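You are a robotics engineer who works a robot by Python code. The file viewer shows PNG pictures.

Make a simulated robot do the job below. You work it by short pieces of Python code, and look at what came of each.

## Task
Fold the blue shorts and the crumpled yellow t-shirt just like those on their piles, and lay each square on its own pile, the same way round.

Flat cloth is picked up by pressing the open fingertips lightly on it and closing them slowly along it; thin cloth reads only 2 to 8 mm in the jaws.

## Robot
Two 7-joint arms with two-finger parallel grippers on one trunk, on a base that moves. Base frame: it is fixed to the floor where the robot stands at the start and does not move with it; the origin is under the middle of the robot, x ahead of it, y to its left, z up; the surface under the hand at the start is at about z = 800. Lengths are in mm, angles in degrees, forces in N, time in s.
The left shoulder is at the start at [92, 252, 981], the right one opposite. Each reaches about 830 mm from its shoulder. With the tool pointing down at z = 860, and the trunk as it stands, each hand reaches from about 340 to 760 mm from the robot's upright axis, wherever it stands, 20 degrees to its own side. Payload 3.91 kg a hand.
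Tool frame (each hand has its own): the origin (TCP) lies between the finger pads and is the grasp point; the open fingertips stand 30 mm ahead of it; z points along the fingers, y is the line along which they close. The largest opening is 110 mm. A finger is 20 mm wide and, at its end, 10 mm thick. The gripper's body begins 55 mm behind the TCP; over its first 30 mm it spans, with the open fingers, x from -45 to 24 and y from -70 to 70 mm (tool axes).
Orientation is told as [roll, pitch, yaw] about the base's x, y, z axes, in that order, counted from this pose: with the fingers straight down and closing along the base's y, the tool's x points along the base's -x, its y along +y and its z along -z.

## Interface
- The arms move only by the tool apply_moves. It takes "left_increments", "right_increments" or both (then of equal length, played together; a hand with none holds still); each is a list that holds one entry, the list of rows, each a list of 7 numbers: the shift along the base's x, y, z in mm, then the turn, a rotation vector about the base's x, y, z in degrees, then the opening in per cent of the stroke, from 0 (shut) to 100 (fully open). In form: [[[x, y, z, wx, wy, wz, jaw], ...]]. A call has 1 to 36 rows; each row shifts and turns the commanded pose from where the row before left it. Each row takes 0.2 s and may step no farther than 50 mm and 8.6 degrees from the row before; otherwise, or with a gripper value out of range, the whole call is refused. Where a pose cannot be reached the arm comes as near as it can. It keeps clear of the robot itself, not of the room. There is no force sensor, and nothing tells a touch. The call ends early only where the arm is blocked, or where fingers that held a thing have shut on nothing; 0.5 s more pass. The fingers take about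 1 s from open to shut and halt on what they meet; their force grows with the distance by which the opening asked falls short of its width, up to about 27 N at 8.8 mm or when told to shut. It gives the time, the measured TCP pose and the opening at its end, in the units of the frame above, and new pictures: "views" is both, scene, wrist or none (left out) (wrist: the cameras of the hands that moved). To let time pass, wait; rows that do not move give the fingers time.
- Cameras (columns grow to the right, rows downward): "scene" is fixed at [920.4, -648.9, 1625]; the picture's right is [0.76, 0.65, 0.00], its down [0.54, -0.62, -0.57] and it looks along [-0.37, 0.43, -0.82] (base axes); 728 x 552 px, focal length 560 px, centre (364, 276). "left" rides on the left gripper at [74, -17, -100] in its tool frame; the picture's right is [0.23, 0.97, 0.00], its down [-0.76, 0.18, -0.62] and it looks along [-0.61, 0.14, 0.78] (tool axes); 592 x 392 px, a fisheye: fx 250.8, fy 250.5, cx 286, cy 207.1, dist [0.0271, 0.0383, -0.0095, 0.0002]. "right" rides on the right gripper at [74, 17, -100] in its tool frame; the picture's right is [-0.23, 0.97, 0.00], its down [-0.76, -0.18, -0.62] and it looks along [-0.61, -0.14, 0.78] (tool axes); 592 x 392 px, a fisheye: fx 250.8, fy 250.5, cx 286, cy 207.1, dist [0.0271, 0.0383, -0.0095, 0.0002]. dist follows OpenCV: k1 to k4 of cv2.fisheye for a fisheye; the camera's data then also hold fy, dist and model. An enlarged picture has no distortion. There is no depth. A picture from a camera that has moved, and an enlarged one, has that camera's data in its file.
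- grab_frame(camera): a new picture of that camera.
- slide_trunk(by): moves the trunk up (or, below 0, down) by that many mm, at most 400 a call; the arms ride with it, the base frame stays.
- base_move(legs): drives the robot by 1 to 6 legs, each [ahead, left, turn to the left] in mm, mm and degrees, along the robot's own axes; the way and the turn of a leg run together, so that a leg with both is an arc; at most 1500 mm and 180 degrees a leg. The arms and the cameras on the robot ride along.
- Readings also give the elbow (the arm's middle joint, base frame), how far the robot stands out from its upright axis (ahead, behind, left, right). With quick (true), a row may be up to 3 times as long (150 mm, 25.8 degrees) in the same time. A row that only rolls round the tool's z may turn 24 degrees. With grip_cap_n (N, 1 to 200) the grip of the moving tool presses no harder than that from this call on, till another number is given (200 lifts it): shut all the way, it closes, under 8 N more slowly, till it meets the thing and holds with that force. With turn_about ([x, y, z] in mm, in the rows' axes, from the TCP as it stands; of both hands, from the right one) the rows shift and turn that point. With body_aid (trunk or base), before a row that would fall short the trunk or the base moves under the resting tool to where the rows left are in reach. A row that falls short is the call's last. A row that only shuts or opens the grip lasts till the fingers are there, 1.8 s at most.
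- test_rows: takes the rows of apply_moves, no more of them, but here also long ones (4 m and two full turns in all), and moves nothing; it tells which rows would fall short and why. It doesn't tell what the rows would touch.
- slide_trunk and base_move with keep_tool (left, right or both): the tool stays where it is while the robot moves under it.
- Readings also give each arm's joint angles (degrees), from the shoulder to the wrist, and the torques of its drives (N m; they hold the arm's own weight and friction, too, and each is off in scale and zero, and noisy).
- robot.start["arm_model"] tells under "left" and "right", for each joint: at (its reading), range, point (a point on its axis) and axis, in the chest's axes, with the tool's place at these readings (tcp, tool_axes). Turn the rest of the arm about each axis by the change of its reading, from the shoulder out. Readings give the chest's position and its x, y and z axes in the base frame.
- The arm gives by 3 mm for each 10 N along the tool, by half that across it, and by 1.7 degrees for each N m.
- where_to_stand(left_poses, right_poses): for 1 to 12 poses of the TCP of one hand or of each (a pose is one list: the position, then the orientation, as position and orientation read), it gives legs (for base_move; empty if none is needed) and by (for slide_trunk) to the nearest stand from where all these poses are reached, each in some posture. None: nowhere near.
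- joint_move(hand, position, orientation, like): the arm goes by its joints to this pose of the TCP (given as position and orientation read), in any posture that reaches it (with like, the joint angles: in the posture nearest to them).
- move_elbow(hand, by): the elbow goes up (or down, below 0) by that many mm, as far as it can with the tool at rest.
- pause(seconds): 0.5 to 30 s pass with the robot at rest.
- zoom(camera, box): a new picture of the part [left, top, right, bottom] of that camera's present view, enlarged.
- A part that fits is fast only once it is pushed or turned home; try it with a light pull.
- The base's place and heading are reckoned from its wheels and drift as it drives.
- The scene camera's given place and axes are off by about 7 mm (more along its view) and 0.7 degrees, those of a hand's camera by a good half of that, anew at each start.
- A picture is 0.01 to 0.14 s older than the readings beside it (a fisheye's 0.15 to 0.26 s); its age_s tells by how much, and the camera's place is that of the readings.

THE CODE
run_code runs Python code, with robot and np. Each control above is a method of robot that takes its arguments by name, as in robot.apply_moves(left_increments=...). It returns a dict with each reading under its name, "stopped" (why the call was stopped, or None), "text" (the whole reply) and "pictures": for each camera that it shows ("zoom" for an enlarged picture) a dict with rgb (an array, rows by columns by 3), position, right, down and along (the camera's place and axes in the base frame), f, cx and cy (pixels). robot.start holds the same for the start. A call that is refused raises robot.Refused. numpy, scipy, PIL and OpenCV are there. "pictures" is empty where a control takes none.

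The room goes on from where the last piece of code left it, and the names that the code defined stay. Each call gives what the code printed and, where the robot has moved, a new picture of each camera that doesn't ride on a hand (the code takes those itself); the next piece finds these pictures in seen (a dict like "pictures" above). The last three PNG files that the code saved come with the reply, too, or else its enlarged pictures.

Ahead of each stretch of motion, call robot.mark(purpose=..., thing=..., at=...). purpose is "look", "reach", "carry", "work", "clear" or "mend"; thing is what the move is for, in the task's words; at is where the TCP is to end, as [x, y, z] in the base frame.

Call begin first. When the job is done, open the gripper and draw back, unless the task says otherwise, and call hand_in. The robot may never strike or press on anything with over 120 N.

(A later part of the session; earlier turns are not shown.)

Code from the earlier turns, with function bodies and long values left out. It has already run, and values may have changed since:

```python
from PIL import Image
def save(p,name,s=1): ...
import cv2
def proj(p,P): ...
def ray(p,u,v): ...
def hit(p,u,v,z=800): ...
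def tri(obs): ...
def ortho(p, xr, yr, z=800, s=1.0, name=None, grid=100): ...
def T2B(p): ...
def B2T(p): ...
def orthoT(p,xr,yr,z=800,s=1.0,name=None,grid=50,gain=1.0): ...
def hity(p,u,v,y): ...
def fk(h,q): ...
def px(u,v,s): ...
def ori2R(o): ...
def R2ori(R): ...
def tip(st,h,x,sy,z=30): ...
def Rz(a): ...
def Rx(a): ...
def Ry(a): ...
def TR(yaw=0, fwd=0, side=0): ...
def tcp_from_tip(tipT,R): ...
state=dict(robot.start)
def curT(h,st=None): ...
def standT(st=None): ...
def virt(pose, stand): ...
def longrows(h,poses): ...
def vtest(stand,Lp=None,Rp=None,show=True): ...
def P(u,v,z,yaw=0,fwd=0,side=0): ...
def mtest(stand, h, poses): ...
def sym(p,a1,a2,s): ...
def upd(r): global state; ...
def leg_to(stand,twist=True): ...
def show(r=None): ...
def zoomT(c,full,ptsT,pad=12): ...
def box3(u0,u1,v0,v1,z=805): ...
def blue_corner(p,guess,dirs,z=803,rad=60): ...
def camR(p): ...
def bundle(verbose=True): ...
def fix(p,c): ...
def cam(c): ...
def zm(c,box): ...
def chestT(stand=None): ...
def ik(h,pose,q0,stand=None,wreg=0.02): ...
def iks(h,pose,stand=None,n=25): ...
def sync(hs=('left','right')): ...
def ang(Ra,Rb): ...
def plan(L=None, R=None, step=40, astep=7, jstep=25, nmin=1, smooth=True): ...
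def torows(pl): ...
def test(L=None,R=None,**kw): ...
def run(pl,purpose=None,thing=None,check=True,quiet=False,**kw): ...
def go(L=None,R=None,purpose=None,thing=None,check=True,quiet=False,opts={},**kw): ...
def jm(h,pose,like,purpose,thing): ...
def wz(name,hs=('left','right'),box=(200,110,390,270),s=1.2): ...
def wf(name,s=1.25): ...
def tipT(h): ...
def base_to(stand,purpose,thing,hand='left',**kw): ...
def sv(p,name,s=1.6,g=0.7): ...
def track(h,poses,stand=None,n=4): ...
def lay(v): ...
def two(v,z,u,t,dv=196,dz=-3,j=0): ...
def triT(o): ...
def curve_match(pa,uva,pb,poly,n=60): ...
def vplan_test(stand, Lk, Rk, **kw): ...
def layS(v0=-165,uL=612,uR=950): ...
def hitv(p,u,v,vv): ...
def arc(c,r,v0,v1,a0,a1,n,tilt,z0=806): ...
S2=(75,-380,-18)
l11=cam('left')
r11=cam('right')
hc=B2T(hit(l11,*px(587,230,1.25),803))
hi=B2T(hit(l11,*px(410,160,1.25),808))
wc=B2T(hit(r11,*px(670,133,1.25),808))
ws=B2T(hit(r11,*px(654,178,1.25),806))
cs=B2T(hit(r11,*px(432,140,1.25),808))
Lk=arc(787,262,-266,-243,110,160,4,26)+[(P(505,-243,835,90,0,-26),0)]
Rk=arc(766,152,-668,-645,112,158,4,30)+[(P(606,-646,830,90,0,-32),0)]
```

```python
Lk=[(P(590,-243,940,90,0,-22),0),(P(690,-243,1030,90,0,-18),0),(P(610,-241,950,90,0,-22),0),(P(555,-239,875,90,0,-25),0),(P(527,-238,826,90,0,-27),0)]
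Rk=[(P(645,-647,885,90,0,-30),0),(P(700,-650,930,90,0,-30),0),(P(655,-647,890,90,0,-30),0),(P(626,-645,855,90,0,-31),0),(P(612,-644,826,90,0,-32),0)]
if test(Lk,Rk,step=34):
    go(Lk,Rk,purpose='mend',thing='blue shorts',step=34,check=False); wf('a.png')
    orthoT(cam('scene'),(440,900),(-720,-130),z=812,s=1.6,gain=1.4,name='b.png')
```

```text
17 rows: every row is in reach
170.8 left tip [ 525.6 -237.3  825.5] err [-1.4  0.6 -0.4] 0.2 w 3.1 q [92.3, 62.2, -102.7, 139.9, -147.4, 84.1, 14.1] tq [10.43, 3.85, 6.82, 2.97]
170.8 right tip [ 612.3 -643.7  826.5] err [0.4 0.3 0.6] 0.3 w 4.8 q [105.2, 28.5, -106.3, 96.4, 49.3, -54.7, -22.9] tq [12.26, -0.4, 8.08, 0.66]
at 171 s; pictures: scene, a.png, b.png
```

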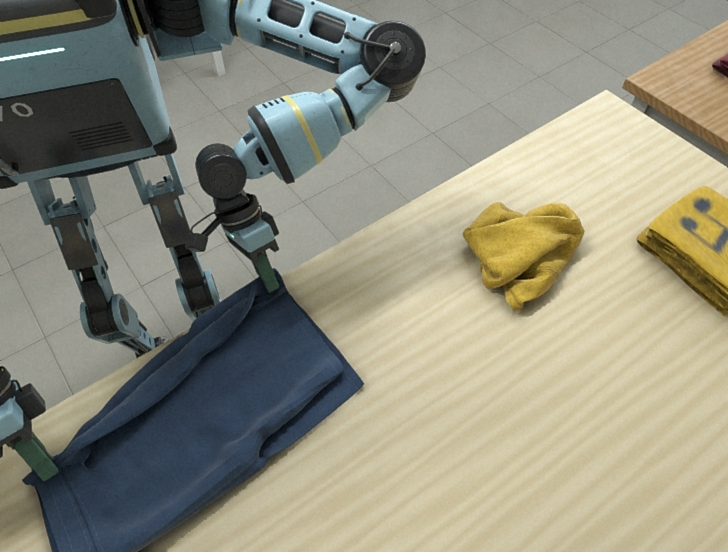

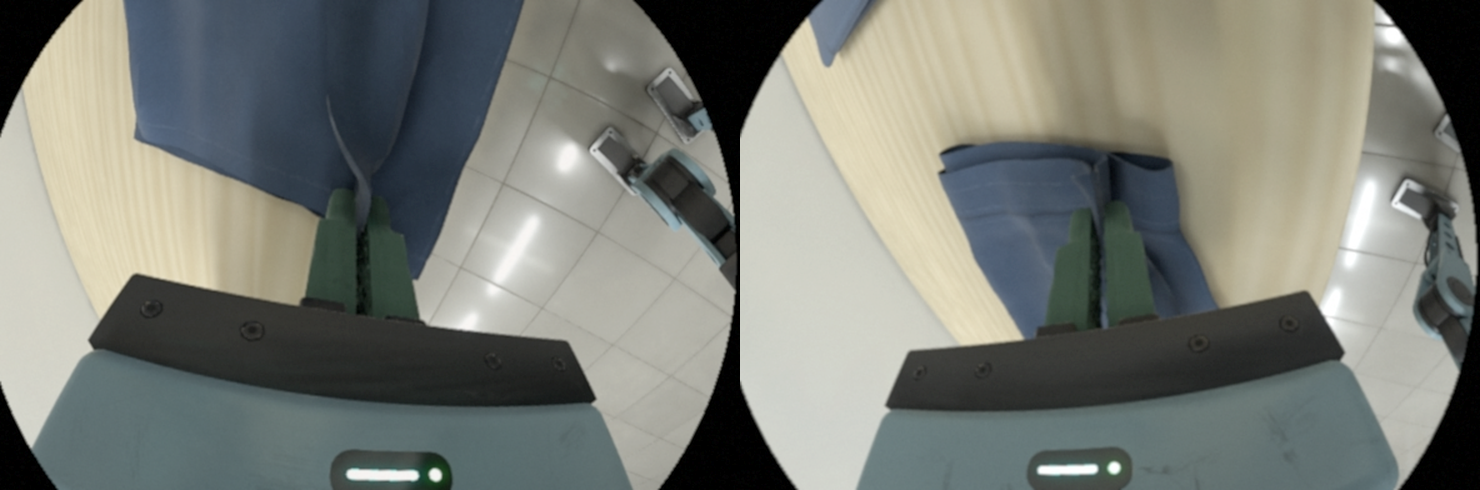

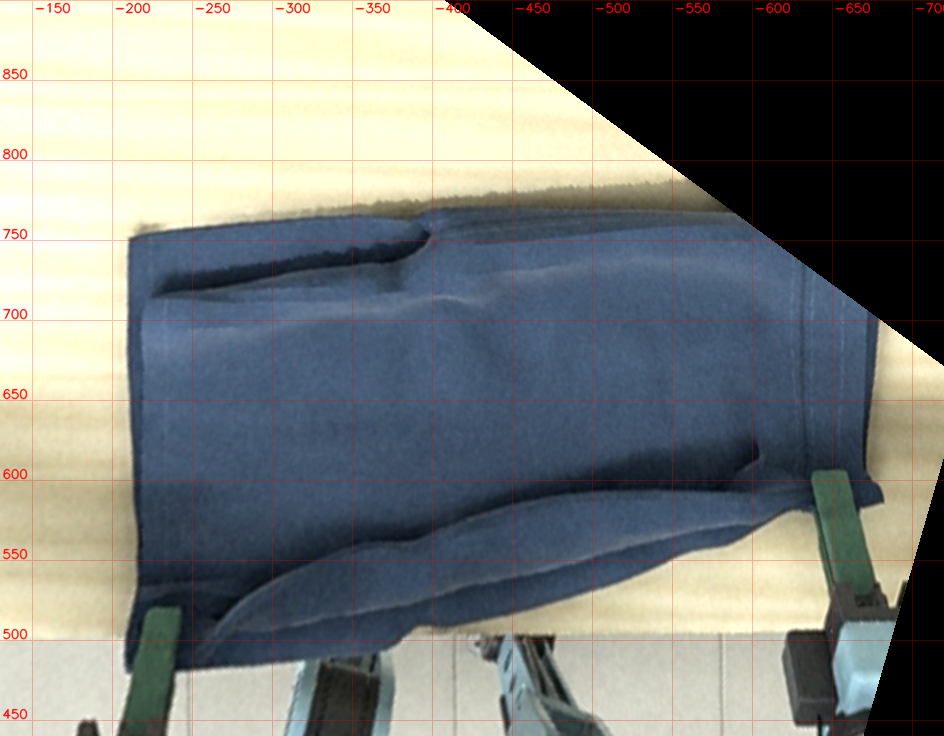

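```python
sv(zm('scene',[235,345,375,475]),'a.png',1.6,0.5); sv(zm('left',[90,20,300,200]),'b.png',1.8,0.55)
```

```text
at 171 s; pictures: a.png, b.png
```

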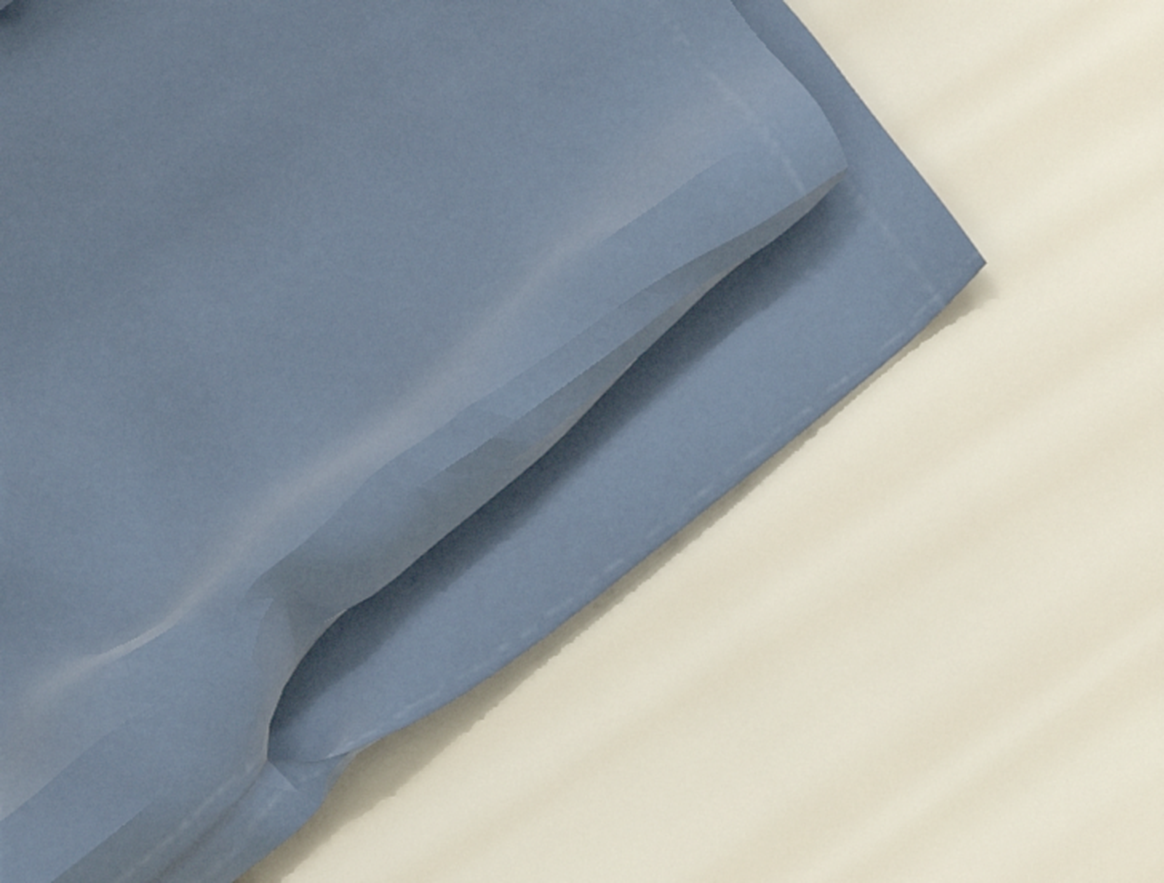

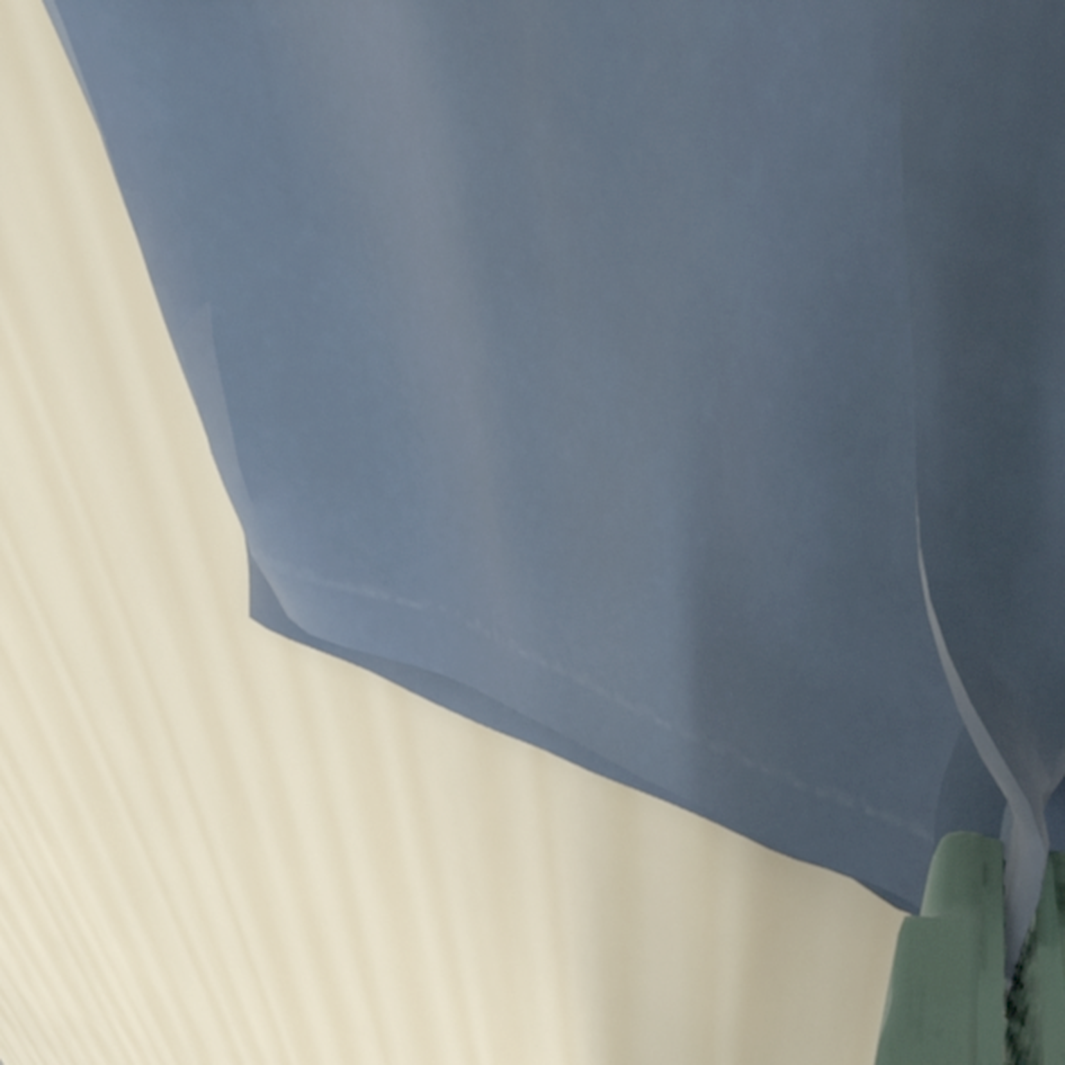

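```python
Lk=[(P(520,-238,820,90,0,-25),26),(P(474,-238,818,90,0,-8),30),(P(470,-238,870,90,0,0),36)]
Rk=[(P(604,-644,822,90,0,-32),26),(P(558,-644,822,90,0,-28),30),(P(545,-644,875,90,0,-20),36)]
if test(Lk,Rk,step=14,jstep=12,astep=6):
    go(Lk,Rk,purpose='clear',thing='blue shorts',step=14,jstep=12,astep=6,check=False); wf('a.png')
    orthoT(cam('scene'),(440,900),(-720,-130),z=812,s=1.6,gain=1.4,name='b.png')
```

```text
11 rows: every row is in reach
173.6 left tip [ 468.8 -236.7  870. ] err [-1.2  1.4  0. ] 0.1 w 36.0 q [101.4, 65.1, -94.6, 138.3, -105.0, 83.5, 2.1] tq [10.56, 1.73, 7.55, 1.52]
173.6 right tip [ 545.1 -643.9  875.5] err [ 0.  -0.1  0.5] 0.3 w 35.7 q [113.1, 33.5, -104.8, 107.8, 66.6, -65.5, -27.0] tq [11.74, 0.5, 8.06, 0.04]
at 174 s; pictures: scene, a.png, b.png
```

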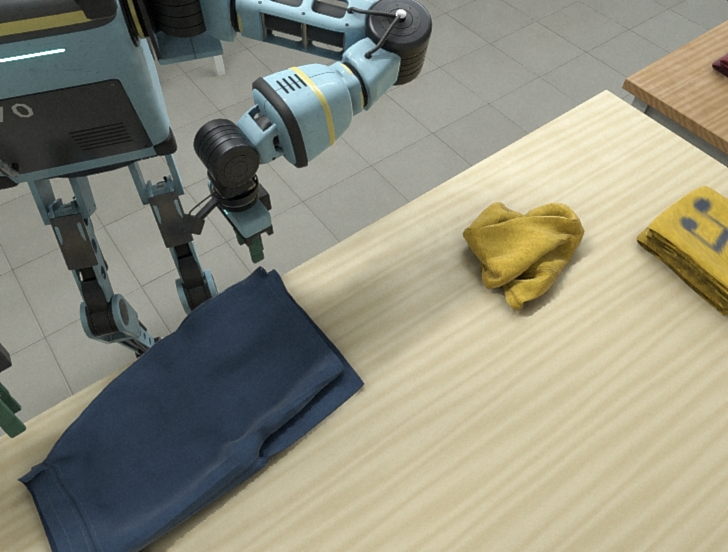

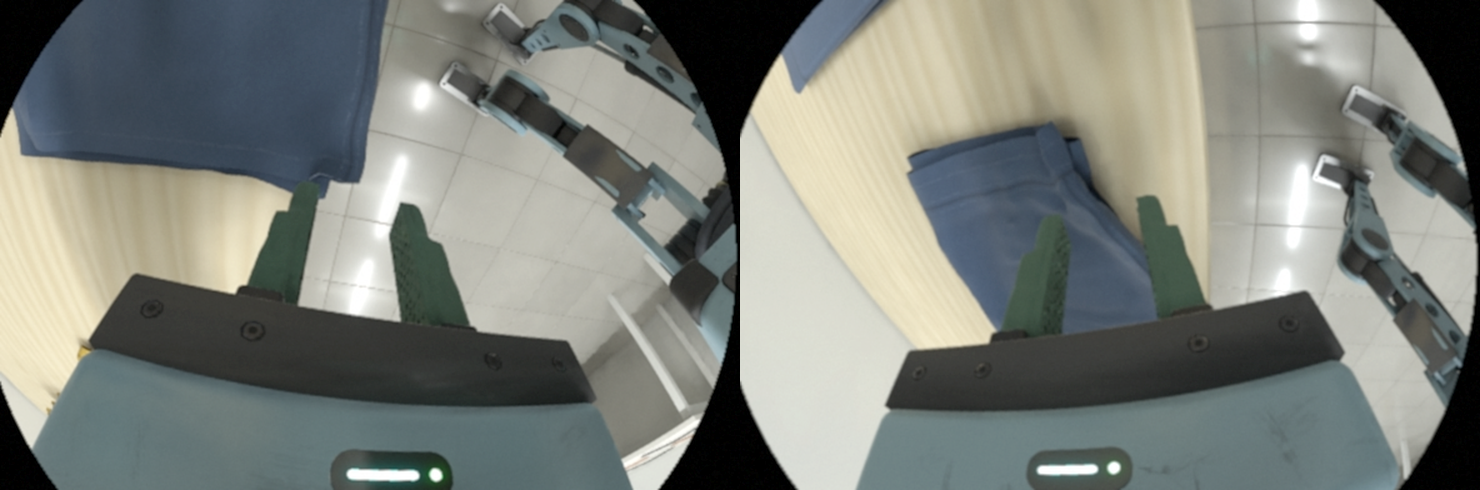

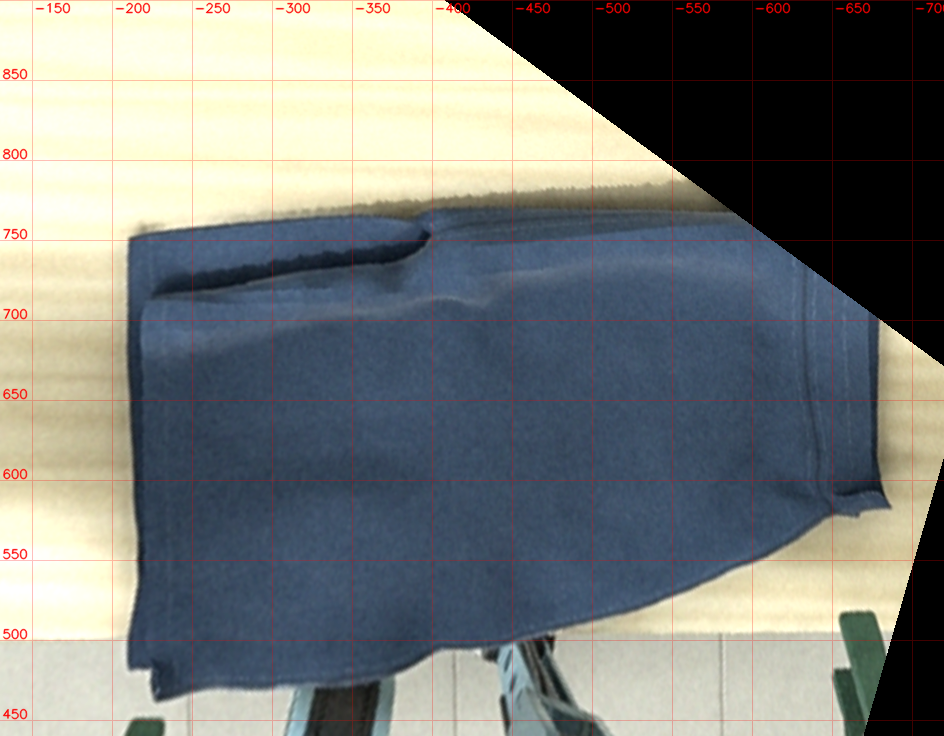

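```python
Lk=[(P(560,-260,900,70),60),(P(705,-400,880,10),105),(P(712,-416,835,0),105),(P(712,-416,806,0),105)]
Rk=[(P(540,-620,900,70),60),(P(530,-450,880,10),105),(P(535,-416,835,0),105),(P(535,-416,802,0),105)]
if test(Lk,Rk,step=30,astep=8):
    go(Lk,Rk,purpose='reach',thing='blue shorts',step=30,astep=8,check=False); wf('a.png')
def pair(mid,a,tilt,sep=177,dz=-4,j=0):
    # a: turn from 'left far, right near' (0) to 'left left, right right' (90)
    dv=Rz(a)@np.array([sep/2,0,0]); m=np.array(mid,float)
    return (P(*(m+dv),a,0,-tilt),j),(P(*(m-dv+[0,0,dz]),a,0,-tilt),j)
SP=(205,-635,-19)
k=pair((900,-950,1078),90,42); print([virt(x[0],SP)[0].round() for x in k])
```

```text
16 rows: every row is in reach
177.4 left tip [ 711.  -415.3  809.5] err [-1.1  0.8  3.5] 0.2 w 102.7 q [101.2, 19.7, -94.5, 60.1, -95.7, 76.8, -120.7] tq [16.98, 1.01, 5.81, 0.31]
177.4 right tip [ 535.3 -416.2  803.2] err [ 0.3 -0.2  1.2] 0.2 w 103.4 q [102.8, -6.9, -103.7, 72.5, 83.7, -75.2, 63.4] tq [10.99, -2.01, 6.5, 0.67]
[array([ 756., -591., 1100.]), array([ 760., -768., 1096.])]
at 177 s; pictures: scene, a.png
```

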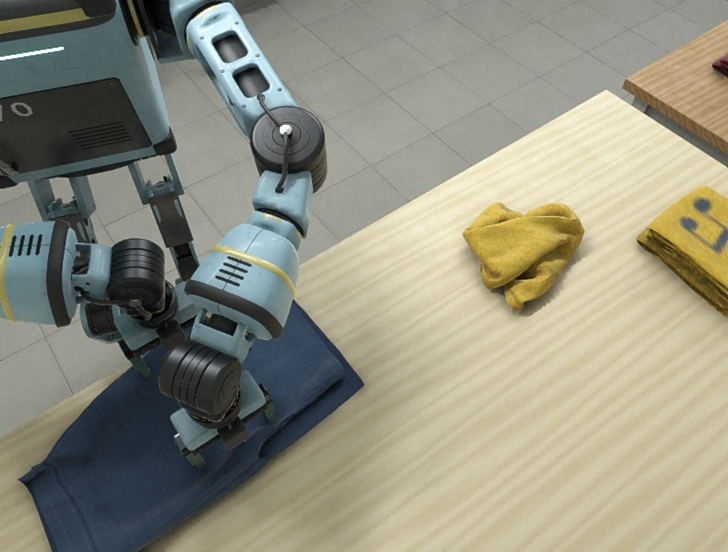

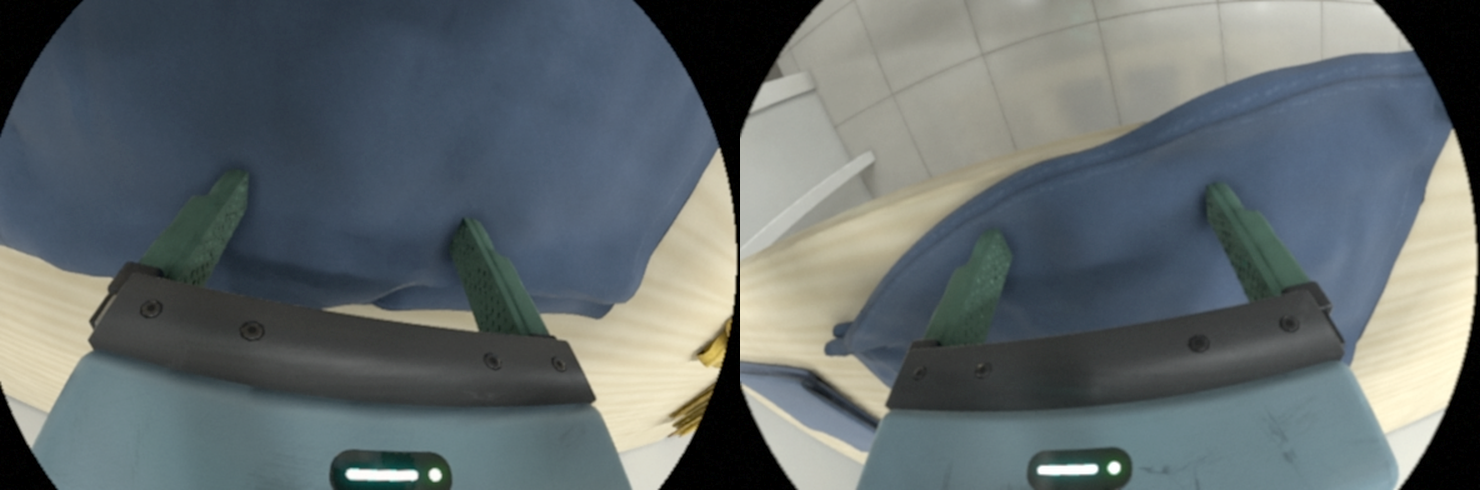

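```python
def carrykeys():
    ks=[pair((623.5,-416,930),0,0),pair((650,-450,1040),15,5),pair((715,-560,1072),55,22)]
    e_=pair((900,-950,1078),90,42); ks.append(tuple((virt(x[0],SP),0) for x in e_))
    return [k[0] for k in ks],[k[1] for k in ks]
ok=test(*carrykeys(),step=42,astep=8)
Lk=[(P(712,-416,806.5,0),104),(P(712,-416,806.5,0),36)]
Rk=[(P(535,-416,800.3,0),104),(P(535,-416,800.3,0),36)]
go(Lk,Rk,purpose='work',thing='blue shorts',step=3,jstep=7,smooth=False); wf('a.png'); sv(zm('scene',[60,300,380,552]),'b.png',1.6,0.55)
```

```text
19 rows: every row is in reach
181.4 left tip [ 710.8 -415.5  809.8] err [-1.4  0.7  3.3] 0.6 w 35.7 q [101.2, 20.0, -94.4, 60.6, -95.9, 76.6, -120.6] tq [16.64, 1.33, 5.71, 0.15]
181.4 right tip [ 535.5 -415.1  803.1] err [0.4 0.9 2.8] 0.3 w 36.0 q [102.8, -7.0, -103.7, 72.7, 83.2, -75.1, 64.0] tq [9.94, -1.37, 4.99, 0.01]
at 181 s; pictures: scene, a.png, b.png
```

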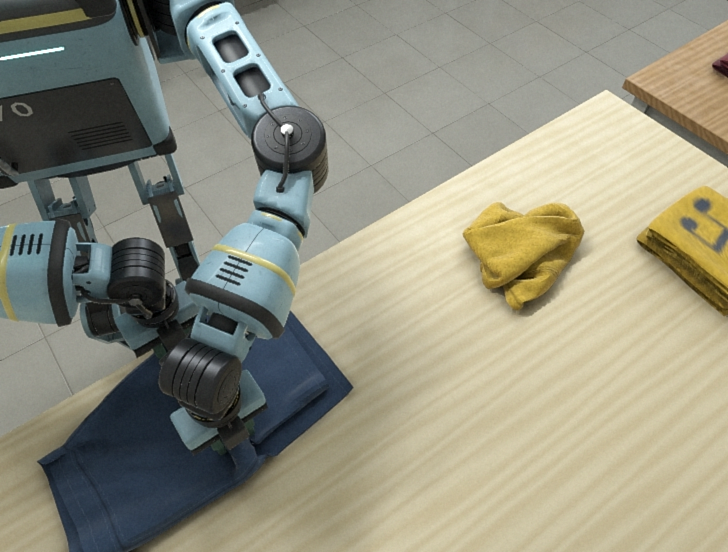

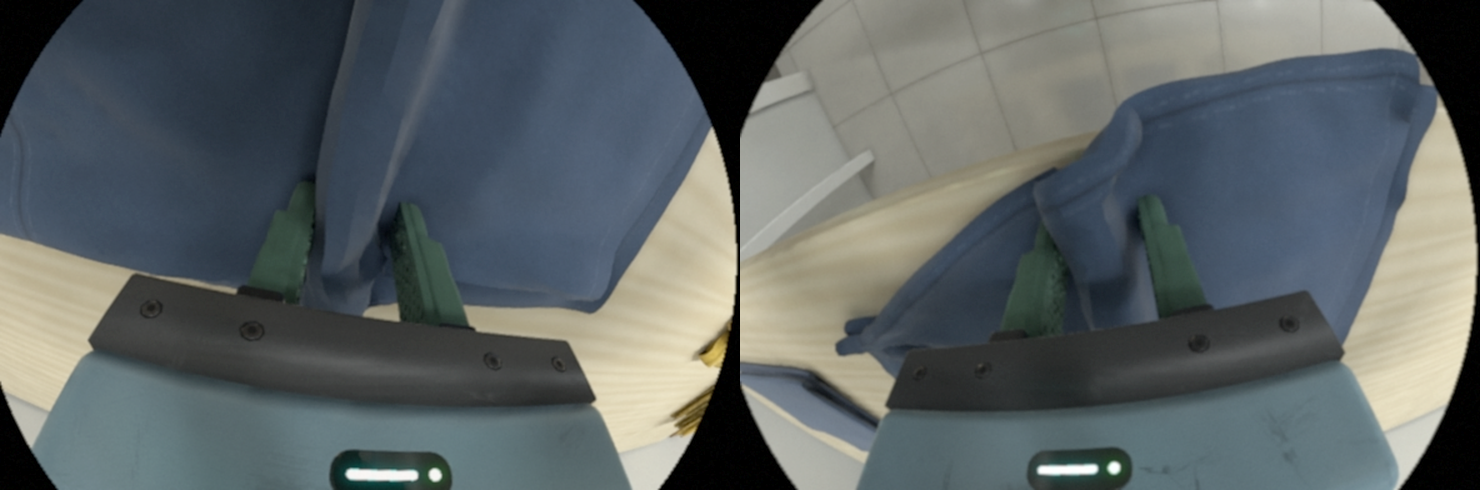

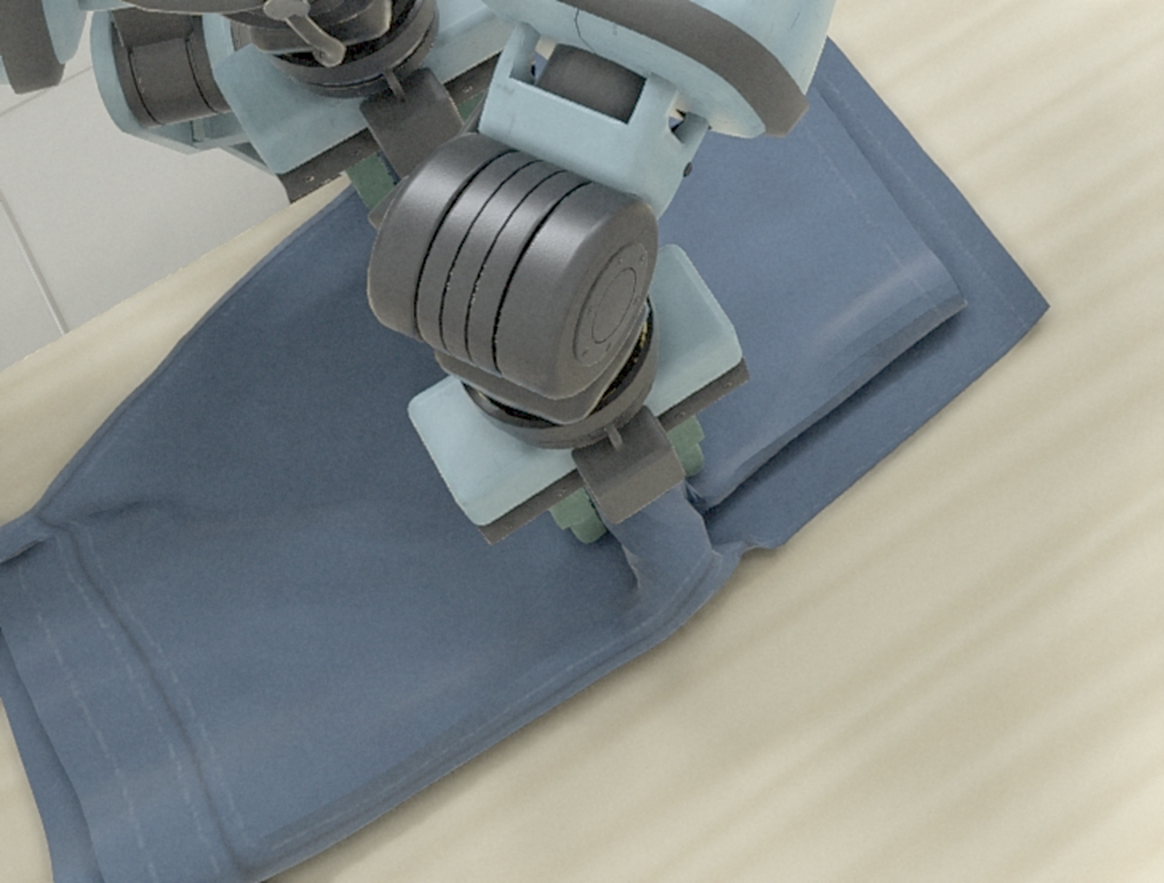

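```python
Lk=[(P(712,-416,806.5,0),14),(P(712,-416,807.5,0),0)]
Rk=[(P(535,-416,800.3,0),14),(P(535,-416,801.3,0),0)]
pl={'left':[(P(712,-416,806.5+0.3*i,0),j) for i,j in enumerate((29,22,15,0))],'right':[(P(535,-416,800.3+0.3*i,0),j) for i,j in enumerate((29,22,15,0))]}
run(pl,check=False); wf('a.png'); sv(zm('scene',[60,300,380,552]),'b.png',1.6,0.55)
```

```text
183.7 left tip [ 710.9 -416.2  811.1] err [-1.2 -0.   3.7] 0.3 w 8.5 q [101.4, 19.8, -94.3, 60.2, -95.6, 76.9, -120.7] tq [15.95, 1.35, 5.43, -0.76]
183.7 right tip [ 535.7 -415.9  804.7] err [ 0.7 -0.   3.5] 0.2 w 10.9 q [103.8, -7.1, -104.5, 72.6, 84.7, -74.4, 63.6] tq [9.96, -1.39, 5.48, 0.4]
at 184 s; pictures: scene, a.png, b.png
```

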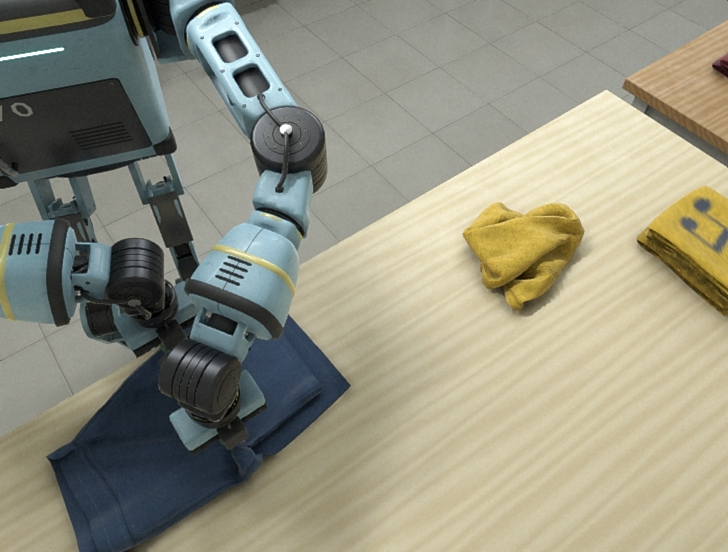

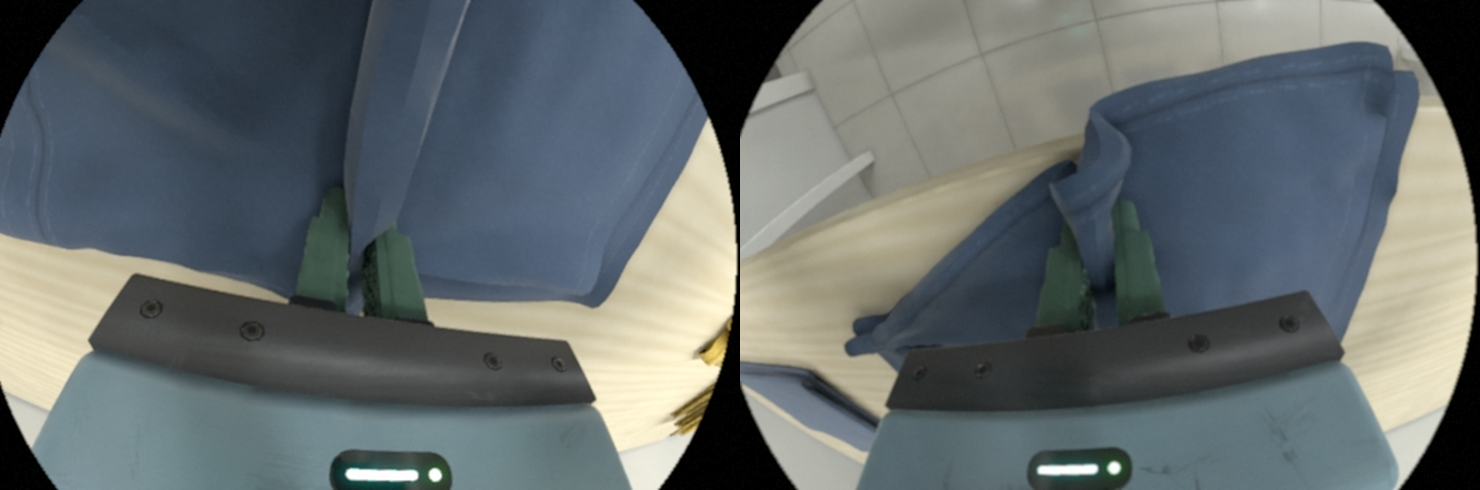

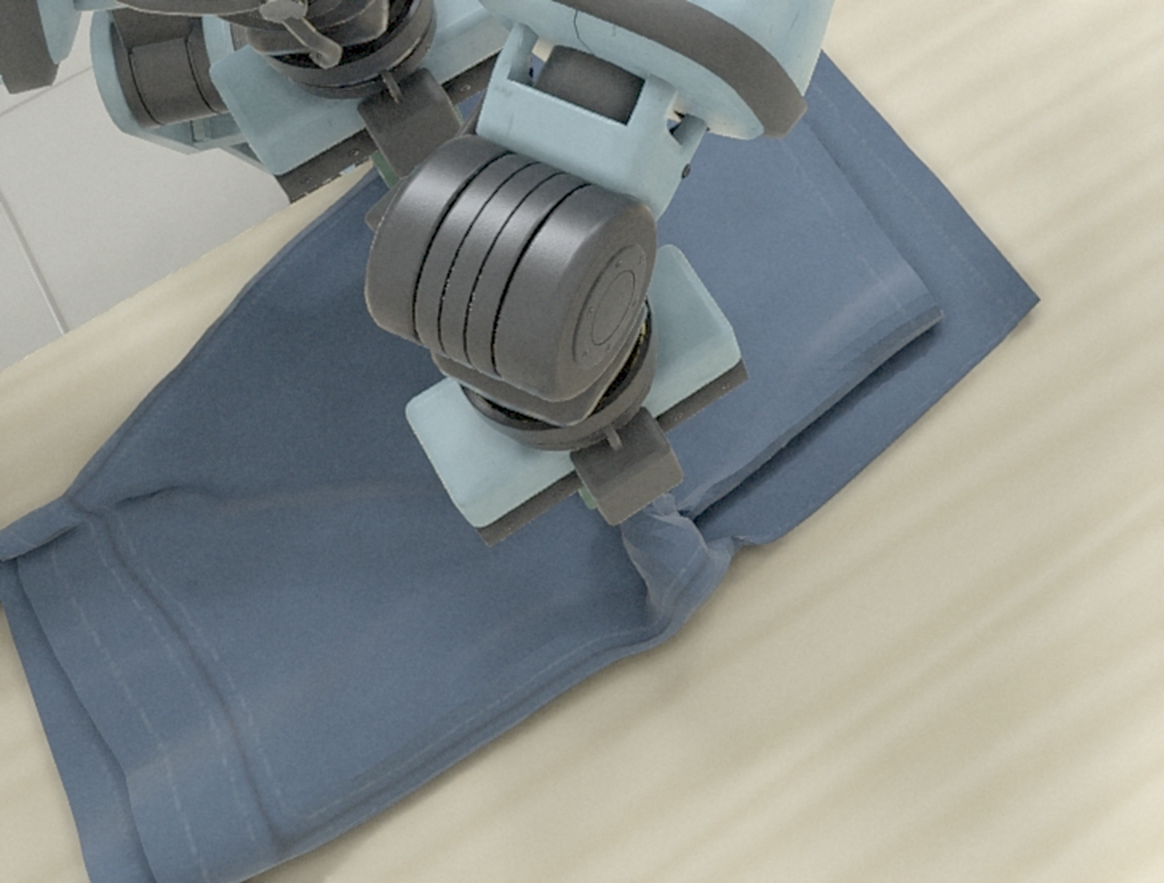

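```python
go(*carrykeys(),purpose='carry',thing='blue shorts',step=42,astep=8,check=False)
if state['right_gripper_width']>6: 
    base_to(SP,'carry','blue shorts')
r12=cam('right'); l12=cam('left')
Image.fromarray(np.hstack([cv2.resize((255*(x['rgb']/255.)**0.7).astype(np.uint8),None,fx=1.25,fy=1.25,interpolation=cv2.INTER_CUBIC) for x in(l12,r12)])).save('a.png')
Image.fromarray(np.hstack([orthoT(x,(600,1000),(-1160,-740),z=828,s=1.6,gain=1.3) for x in(l12,r12)])).save('b.png')
```

```text
187.8 left tip [ 774.  -591.2 1078. ] err [-1.3  0.9  0. ] 0.1 w 7.8 q [123.9, -5.9, -96.6, 46.8, -117.5, 79.0, -15.0] tq [21.31, 2.83, 6.18, -1.86]
187.8 right tip [ 780.5 -768.9 1074.1] err [1.1 0.2 0.1] 0.2 w 8.5 q [119.1, 20.4, -88.1, 52.3, 81.4, -55.6, -74.2] tq [16.19, 2.37, 6.69, -1.1]
t 191.1 stopped None stand [ 204.3 -634.   -19.8] chest [92.3, -683.5, 1178.6]
left tip [ 892.9 -869.1 1077.7] ori [-42.   -0.1  89.5] w 7.8 q [123.7, -5.8, -96.6, 46.9, -117.5, 78.9, -15.1]
right tip [  893.9 -1047.3  1073.1] ori [-41.8  -0.   89.7] w 8.5 q [119.8, 20.4, -90.1, 52.1, 83.2, -54.7, -74.7]
at 193 s; pictures: scene, a.png, b.png
```

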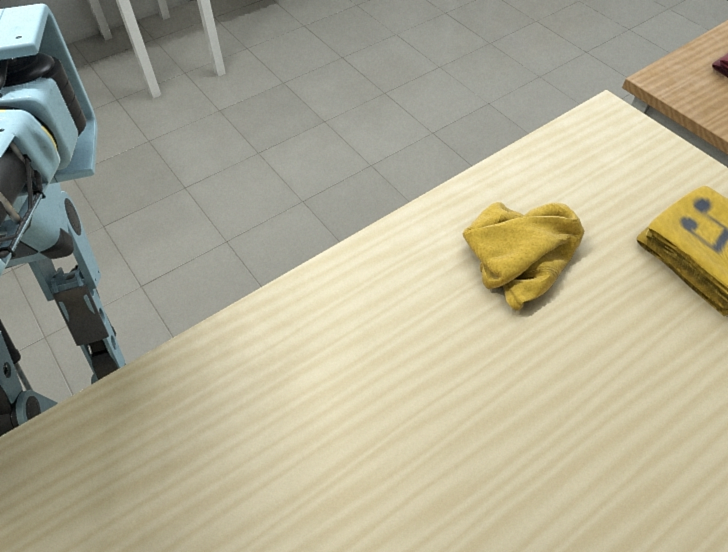

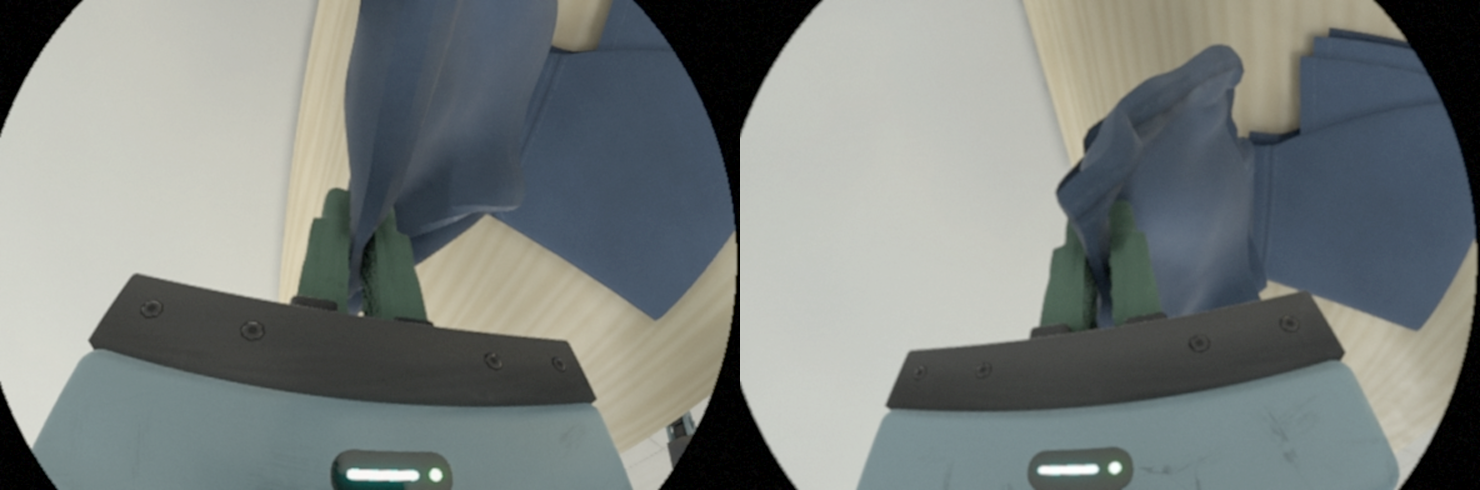

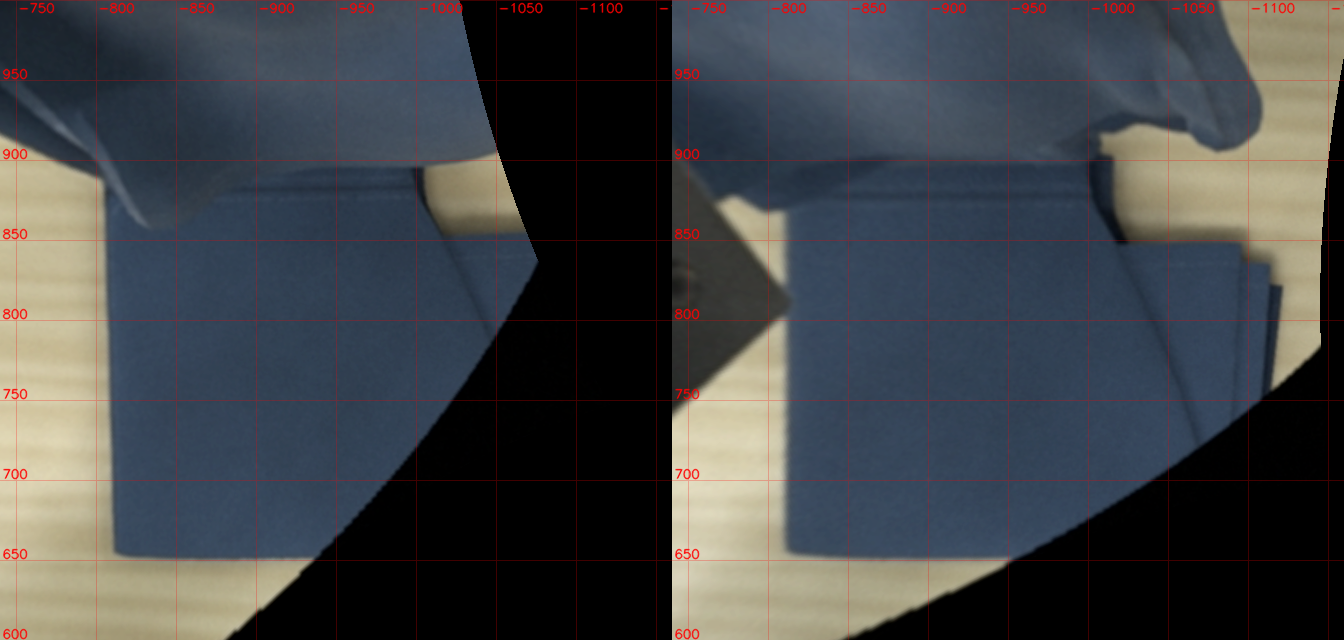

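```python
ks=[pair((u,-951,z),90,t,sep=178) for u,z,t in((897,1040,42),(862,987,43),(802,947,46),(746,899,49),(698,852,52))]
Lk=[k[0] for k in ks]; Rk=[k[1] for k in ks]
if test(Lk,Rk,step=26):
    go(Lk,Rk,purpose='carry',thing='blue shorts',step=26,check=False); print(B2T(state['right_elbow'])); wf('a.png')
    r13=cam('right'); l13=cam('left')
    Image.fromarray(np.hstack([orthoT(x,(600,1000),(-1160,-740),z=842,s=1.6,gain=1.3) for x in(l13,r13)])).save('b.png')
```

```text
14 rows: every row is in reach
197.0 left tip [ 697.4 -862.   852.8] err [-0.6 -0.1  0.8] 0.3 w 7.8 q [105.8, -8.6, -114.4, 83.9, -141.0, 93.5, 33.9] tq [15.63, -1.5, 7.82, -0.08]
197.0 right tip [  697.1 -1039.6   848.8] err [-0.8  0.5  0.9] 0.3 w 8.2 q [91.2, 53.7, -94.5, 107.8, 20.4, -39.6, -22.1] tq [9.96, 4.12, 8.03, 1.58]
[  277.5480689  -1195.37152779  1084.1       ]
at 197 s; pictures: scene, a.png, b.png
```

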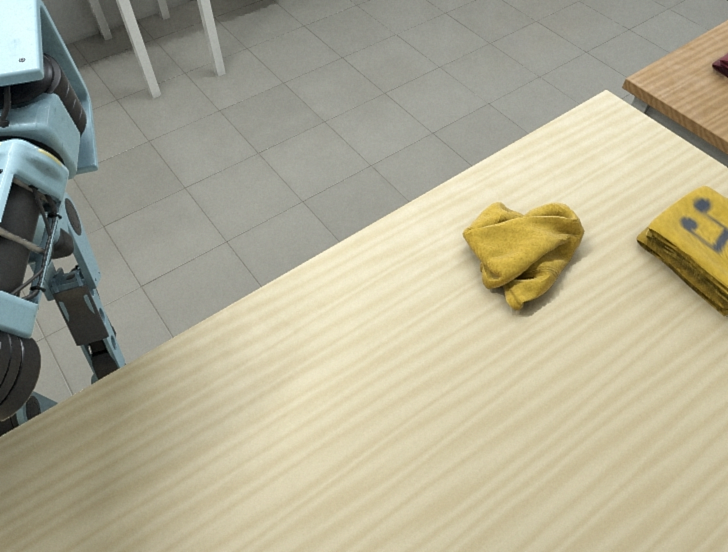

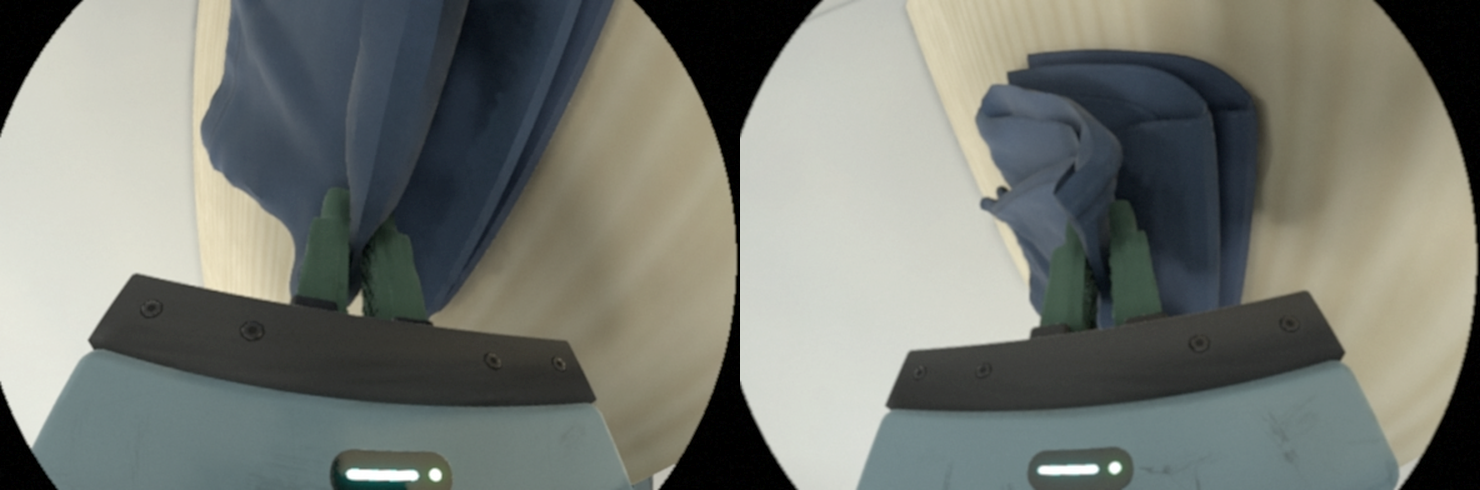

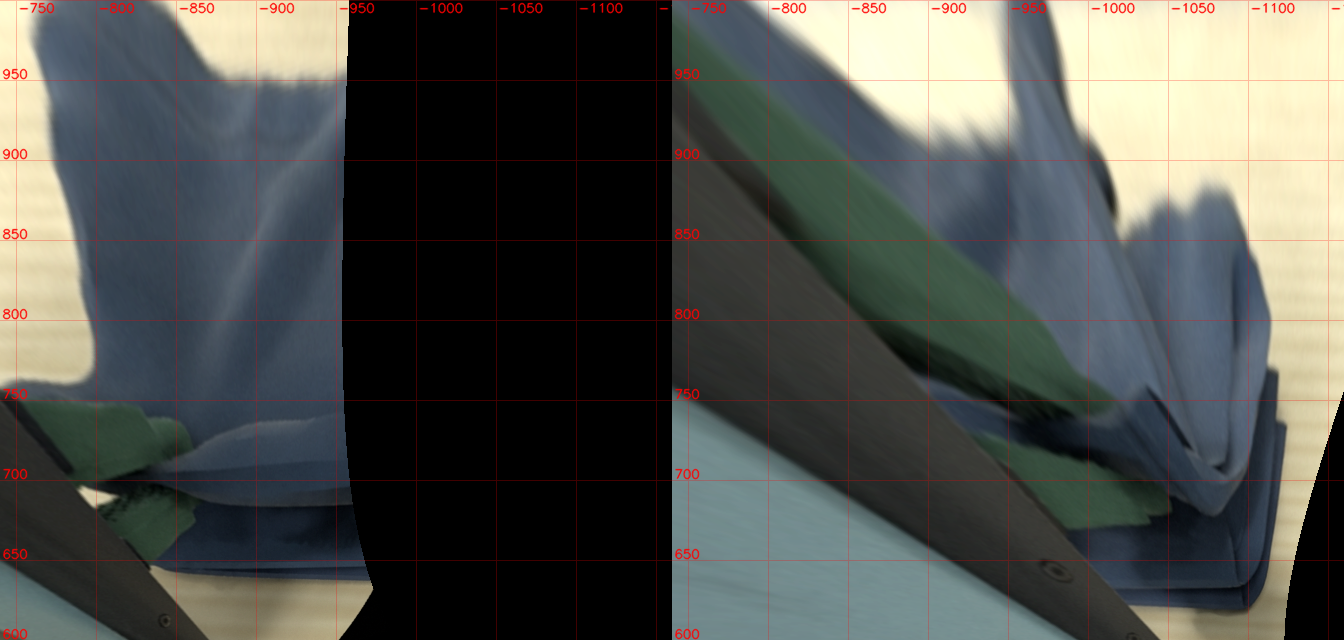

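```python
ks=[pair((690,-951,851),90,52,sep=178,j=0),pair((687,-951,857),90,52,sep=178,j=28),pair((650,-951,858),90,48,sep=178,j=32),pair((615,-951,866),90,40,sep=178,j=34),pair((612,-951,915),90,30,sep=178,j=40)]
Lk=[k[0] for k in ks]; Rk=[k[1] for k in ks]
if test(Lk,Rk,step=13,jstep=12):
    go(Lk,Rk,purpose='clear',thing='blue shorts',step=13,jstep=12,check=False); print(B2T(state['right_elbow'])); wf('a.png')
    r13=cam('right'); l13=cam('left')
    Image.fromarray(np.hstack([orthoT(x,(600,1000),(-1160,-740),z=842,s=1.6,gain=1.3) for x in(l13,r13)])).save('b.png')
```

```text
14 rows: every row is in reach
200.7 left tip [ 611.5 -861.4  915.3] err [-0.6  0.5  0.3] 0.3 w 40.8 q [108.7, -5.1, -96.6, 94.7, -121.2, 99.5, 29.4] tq [15.75, -1.02, 8.7, 0.44]
200.7 right tip [  611.8 -1039.7   911.9] err [-0.3  0.3  0.8] 0.2 w 40.8 q [109.0, 61.2, -97.4, 120.8, 59.9, -59.6, -41.8] tq [8.96, 0.43, 7.89, 0.41]
[  250.84265127 -1214.48358338  1151.        ]
at 201 s; pictures: scene, a.png, b.png
```

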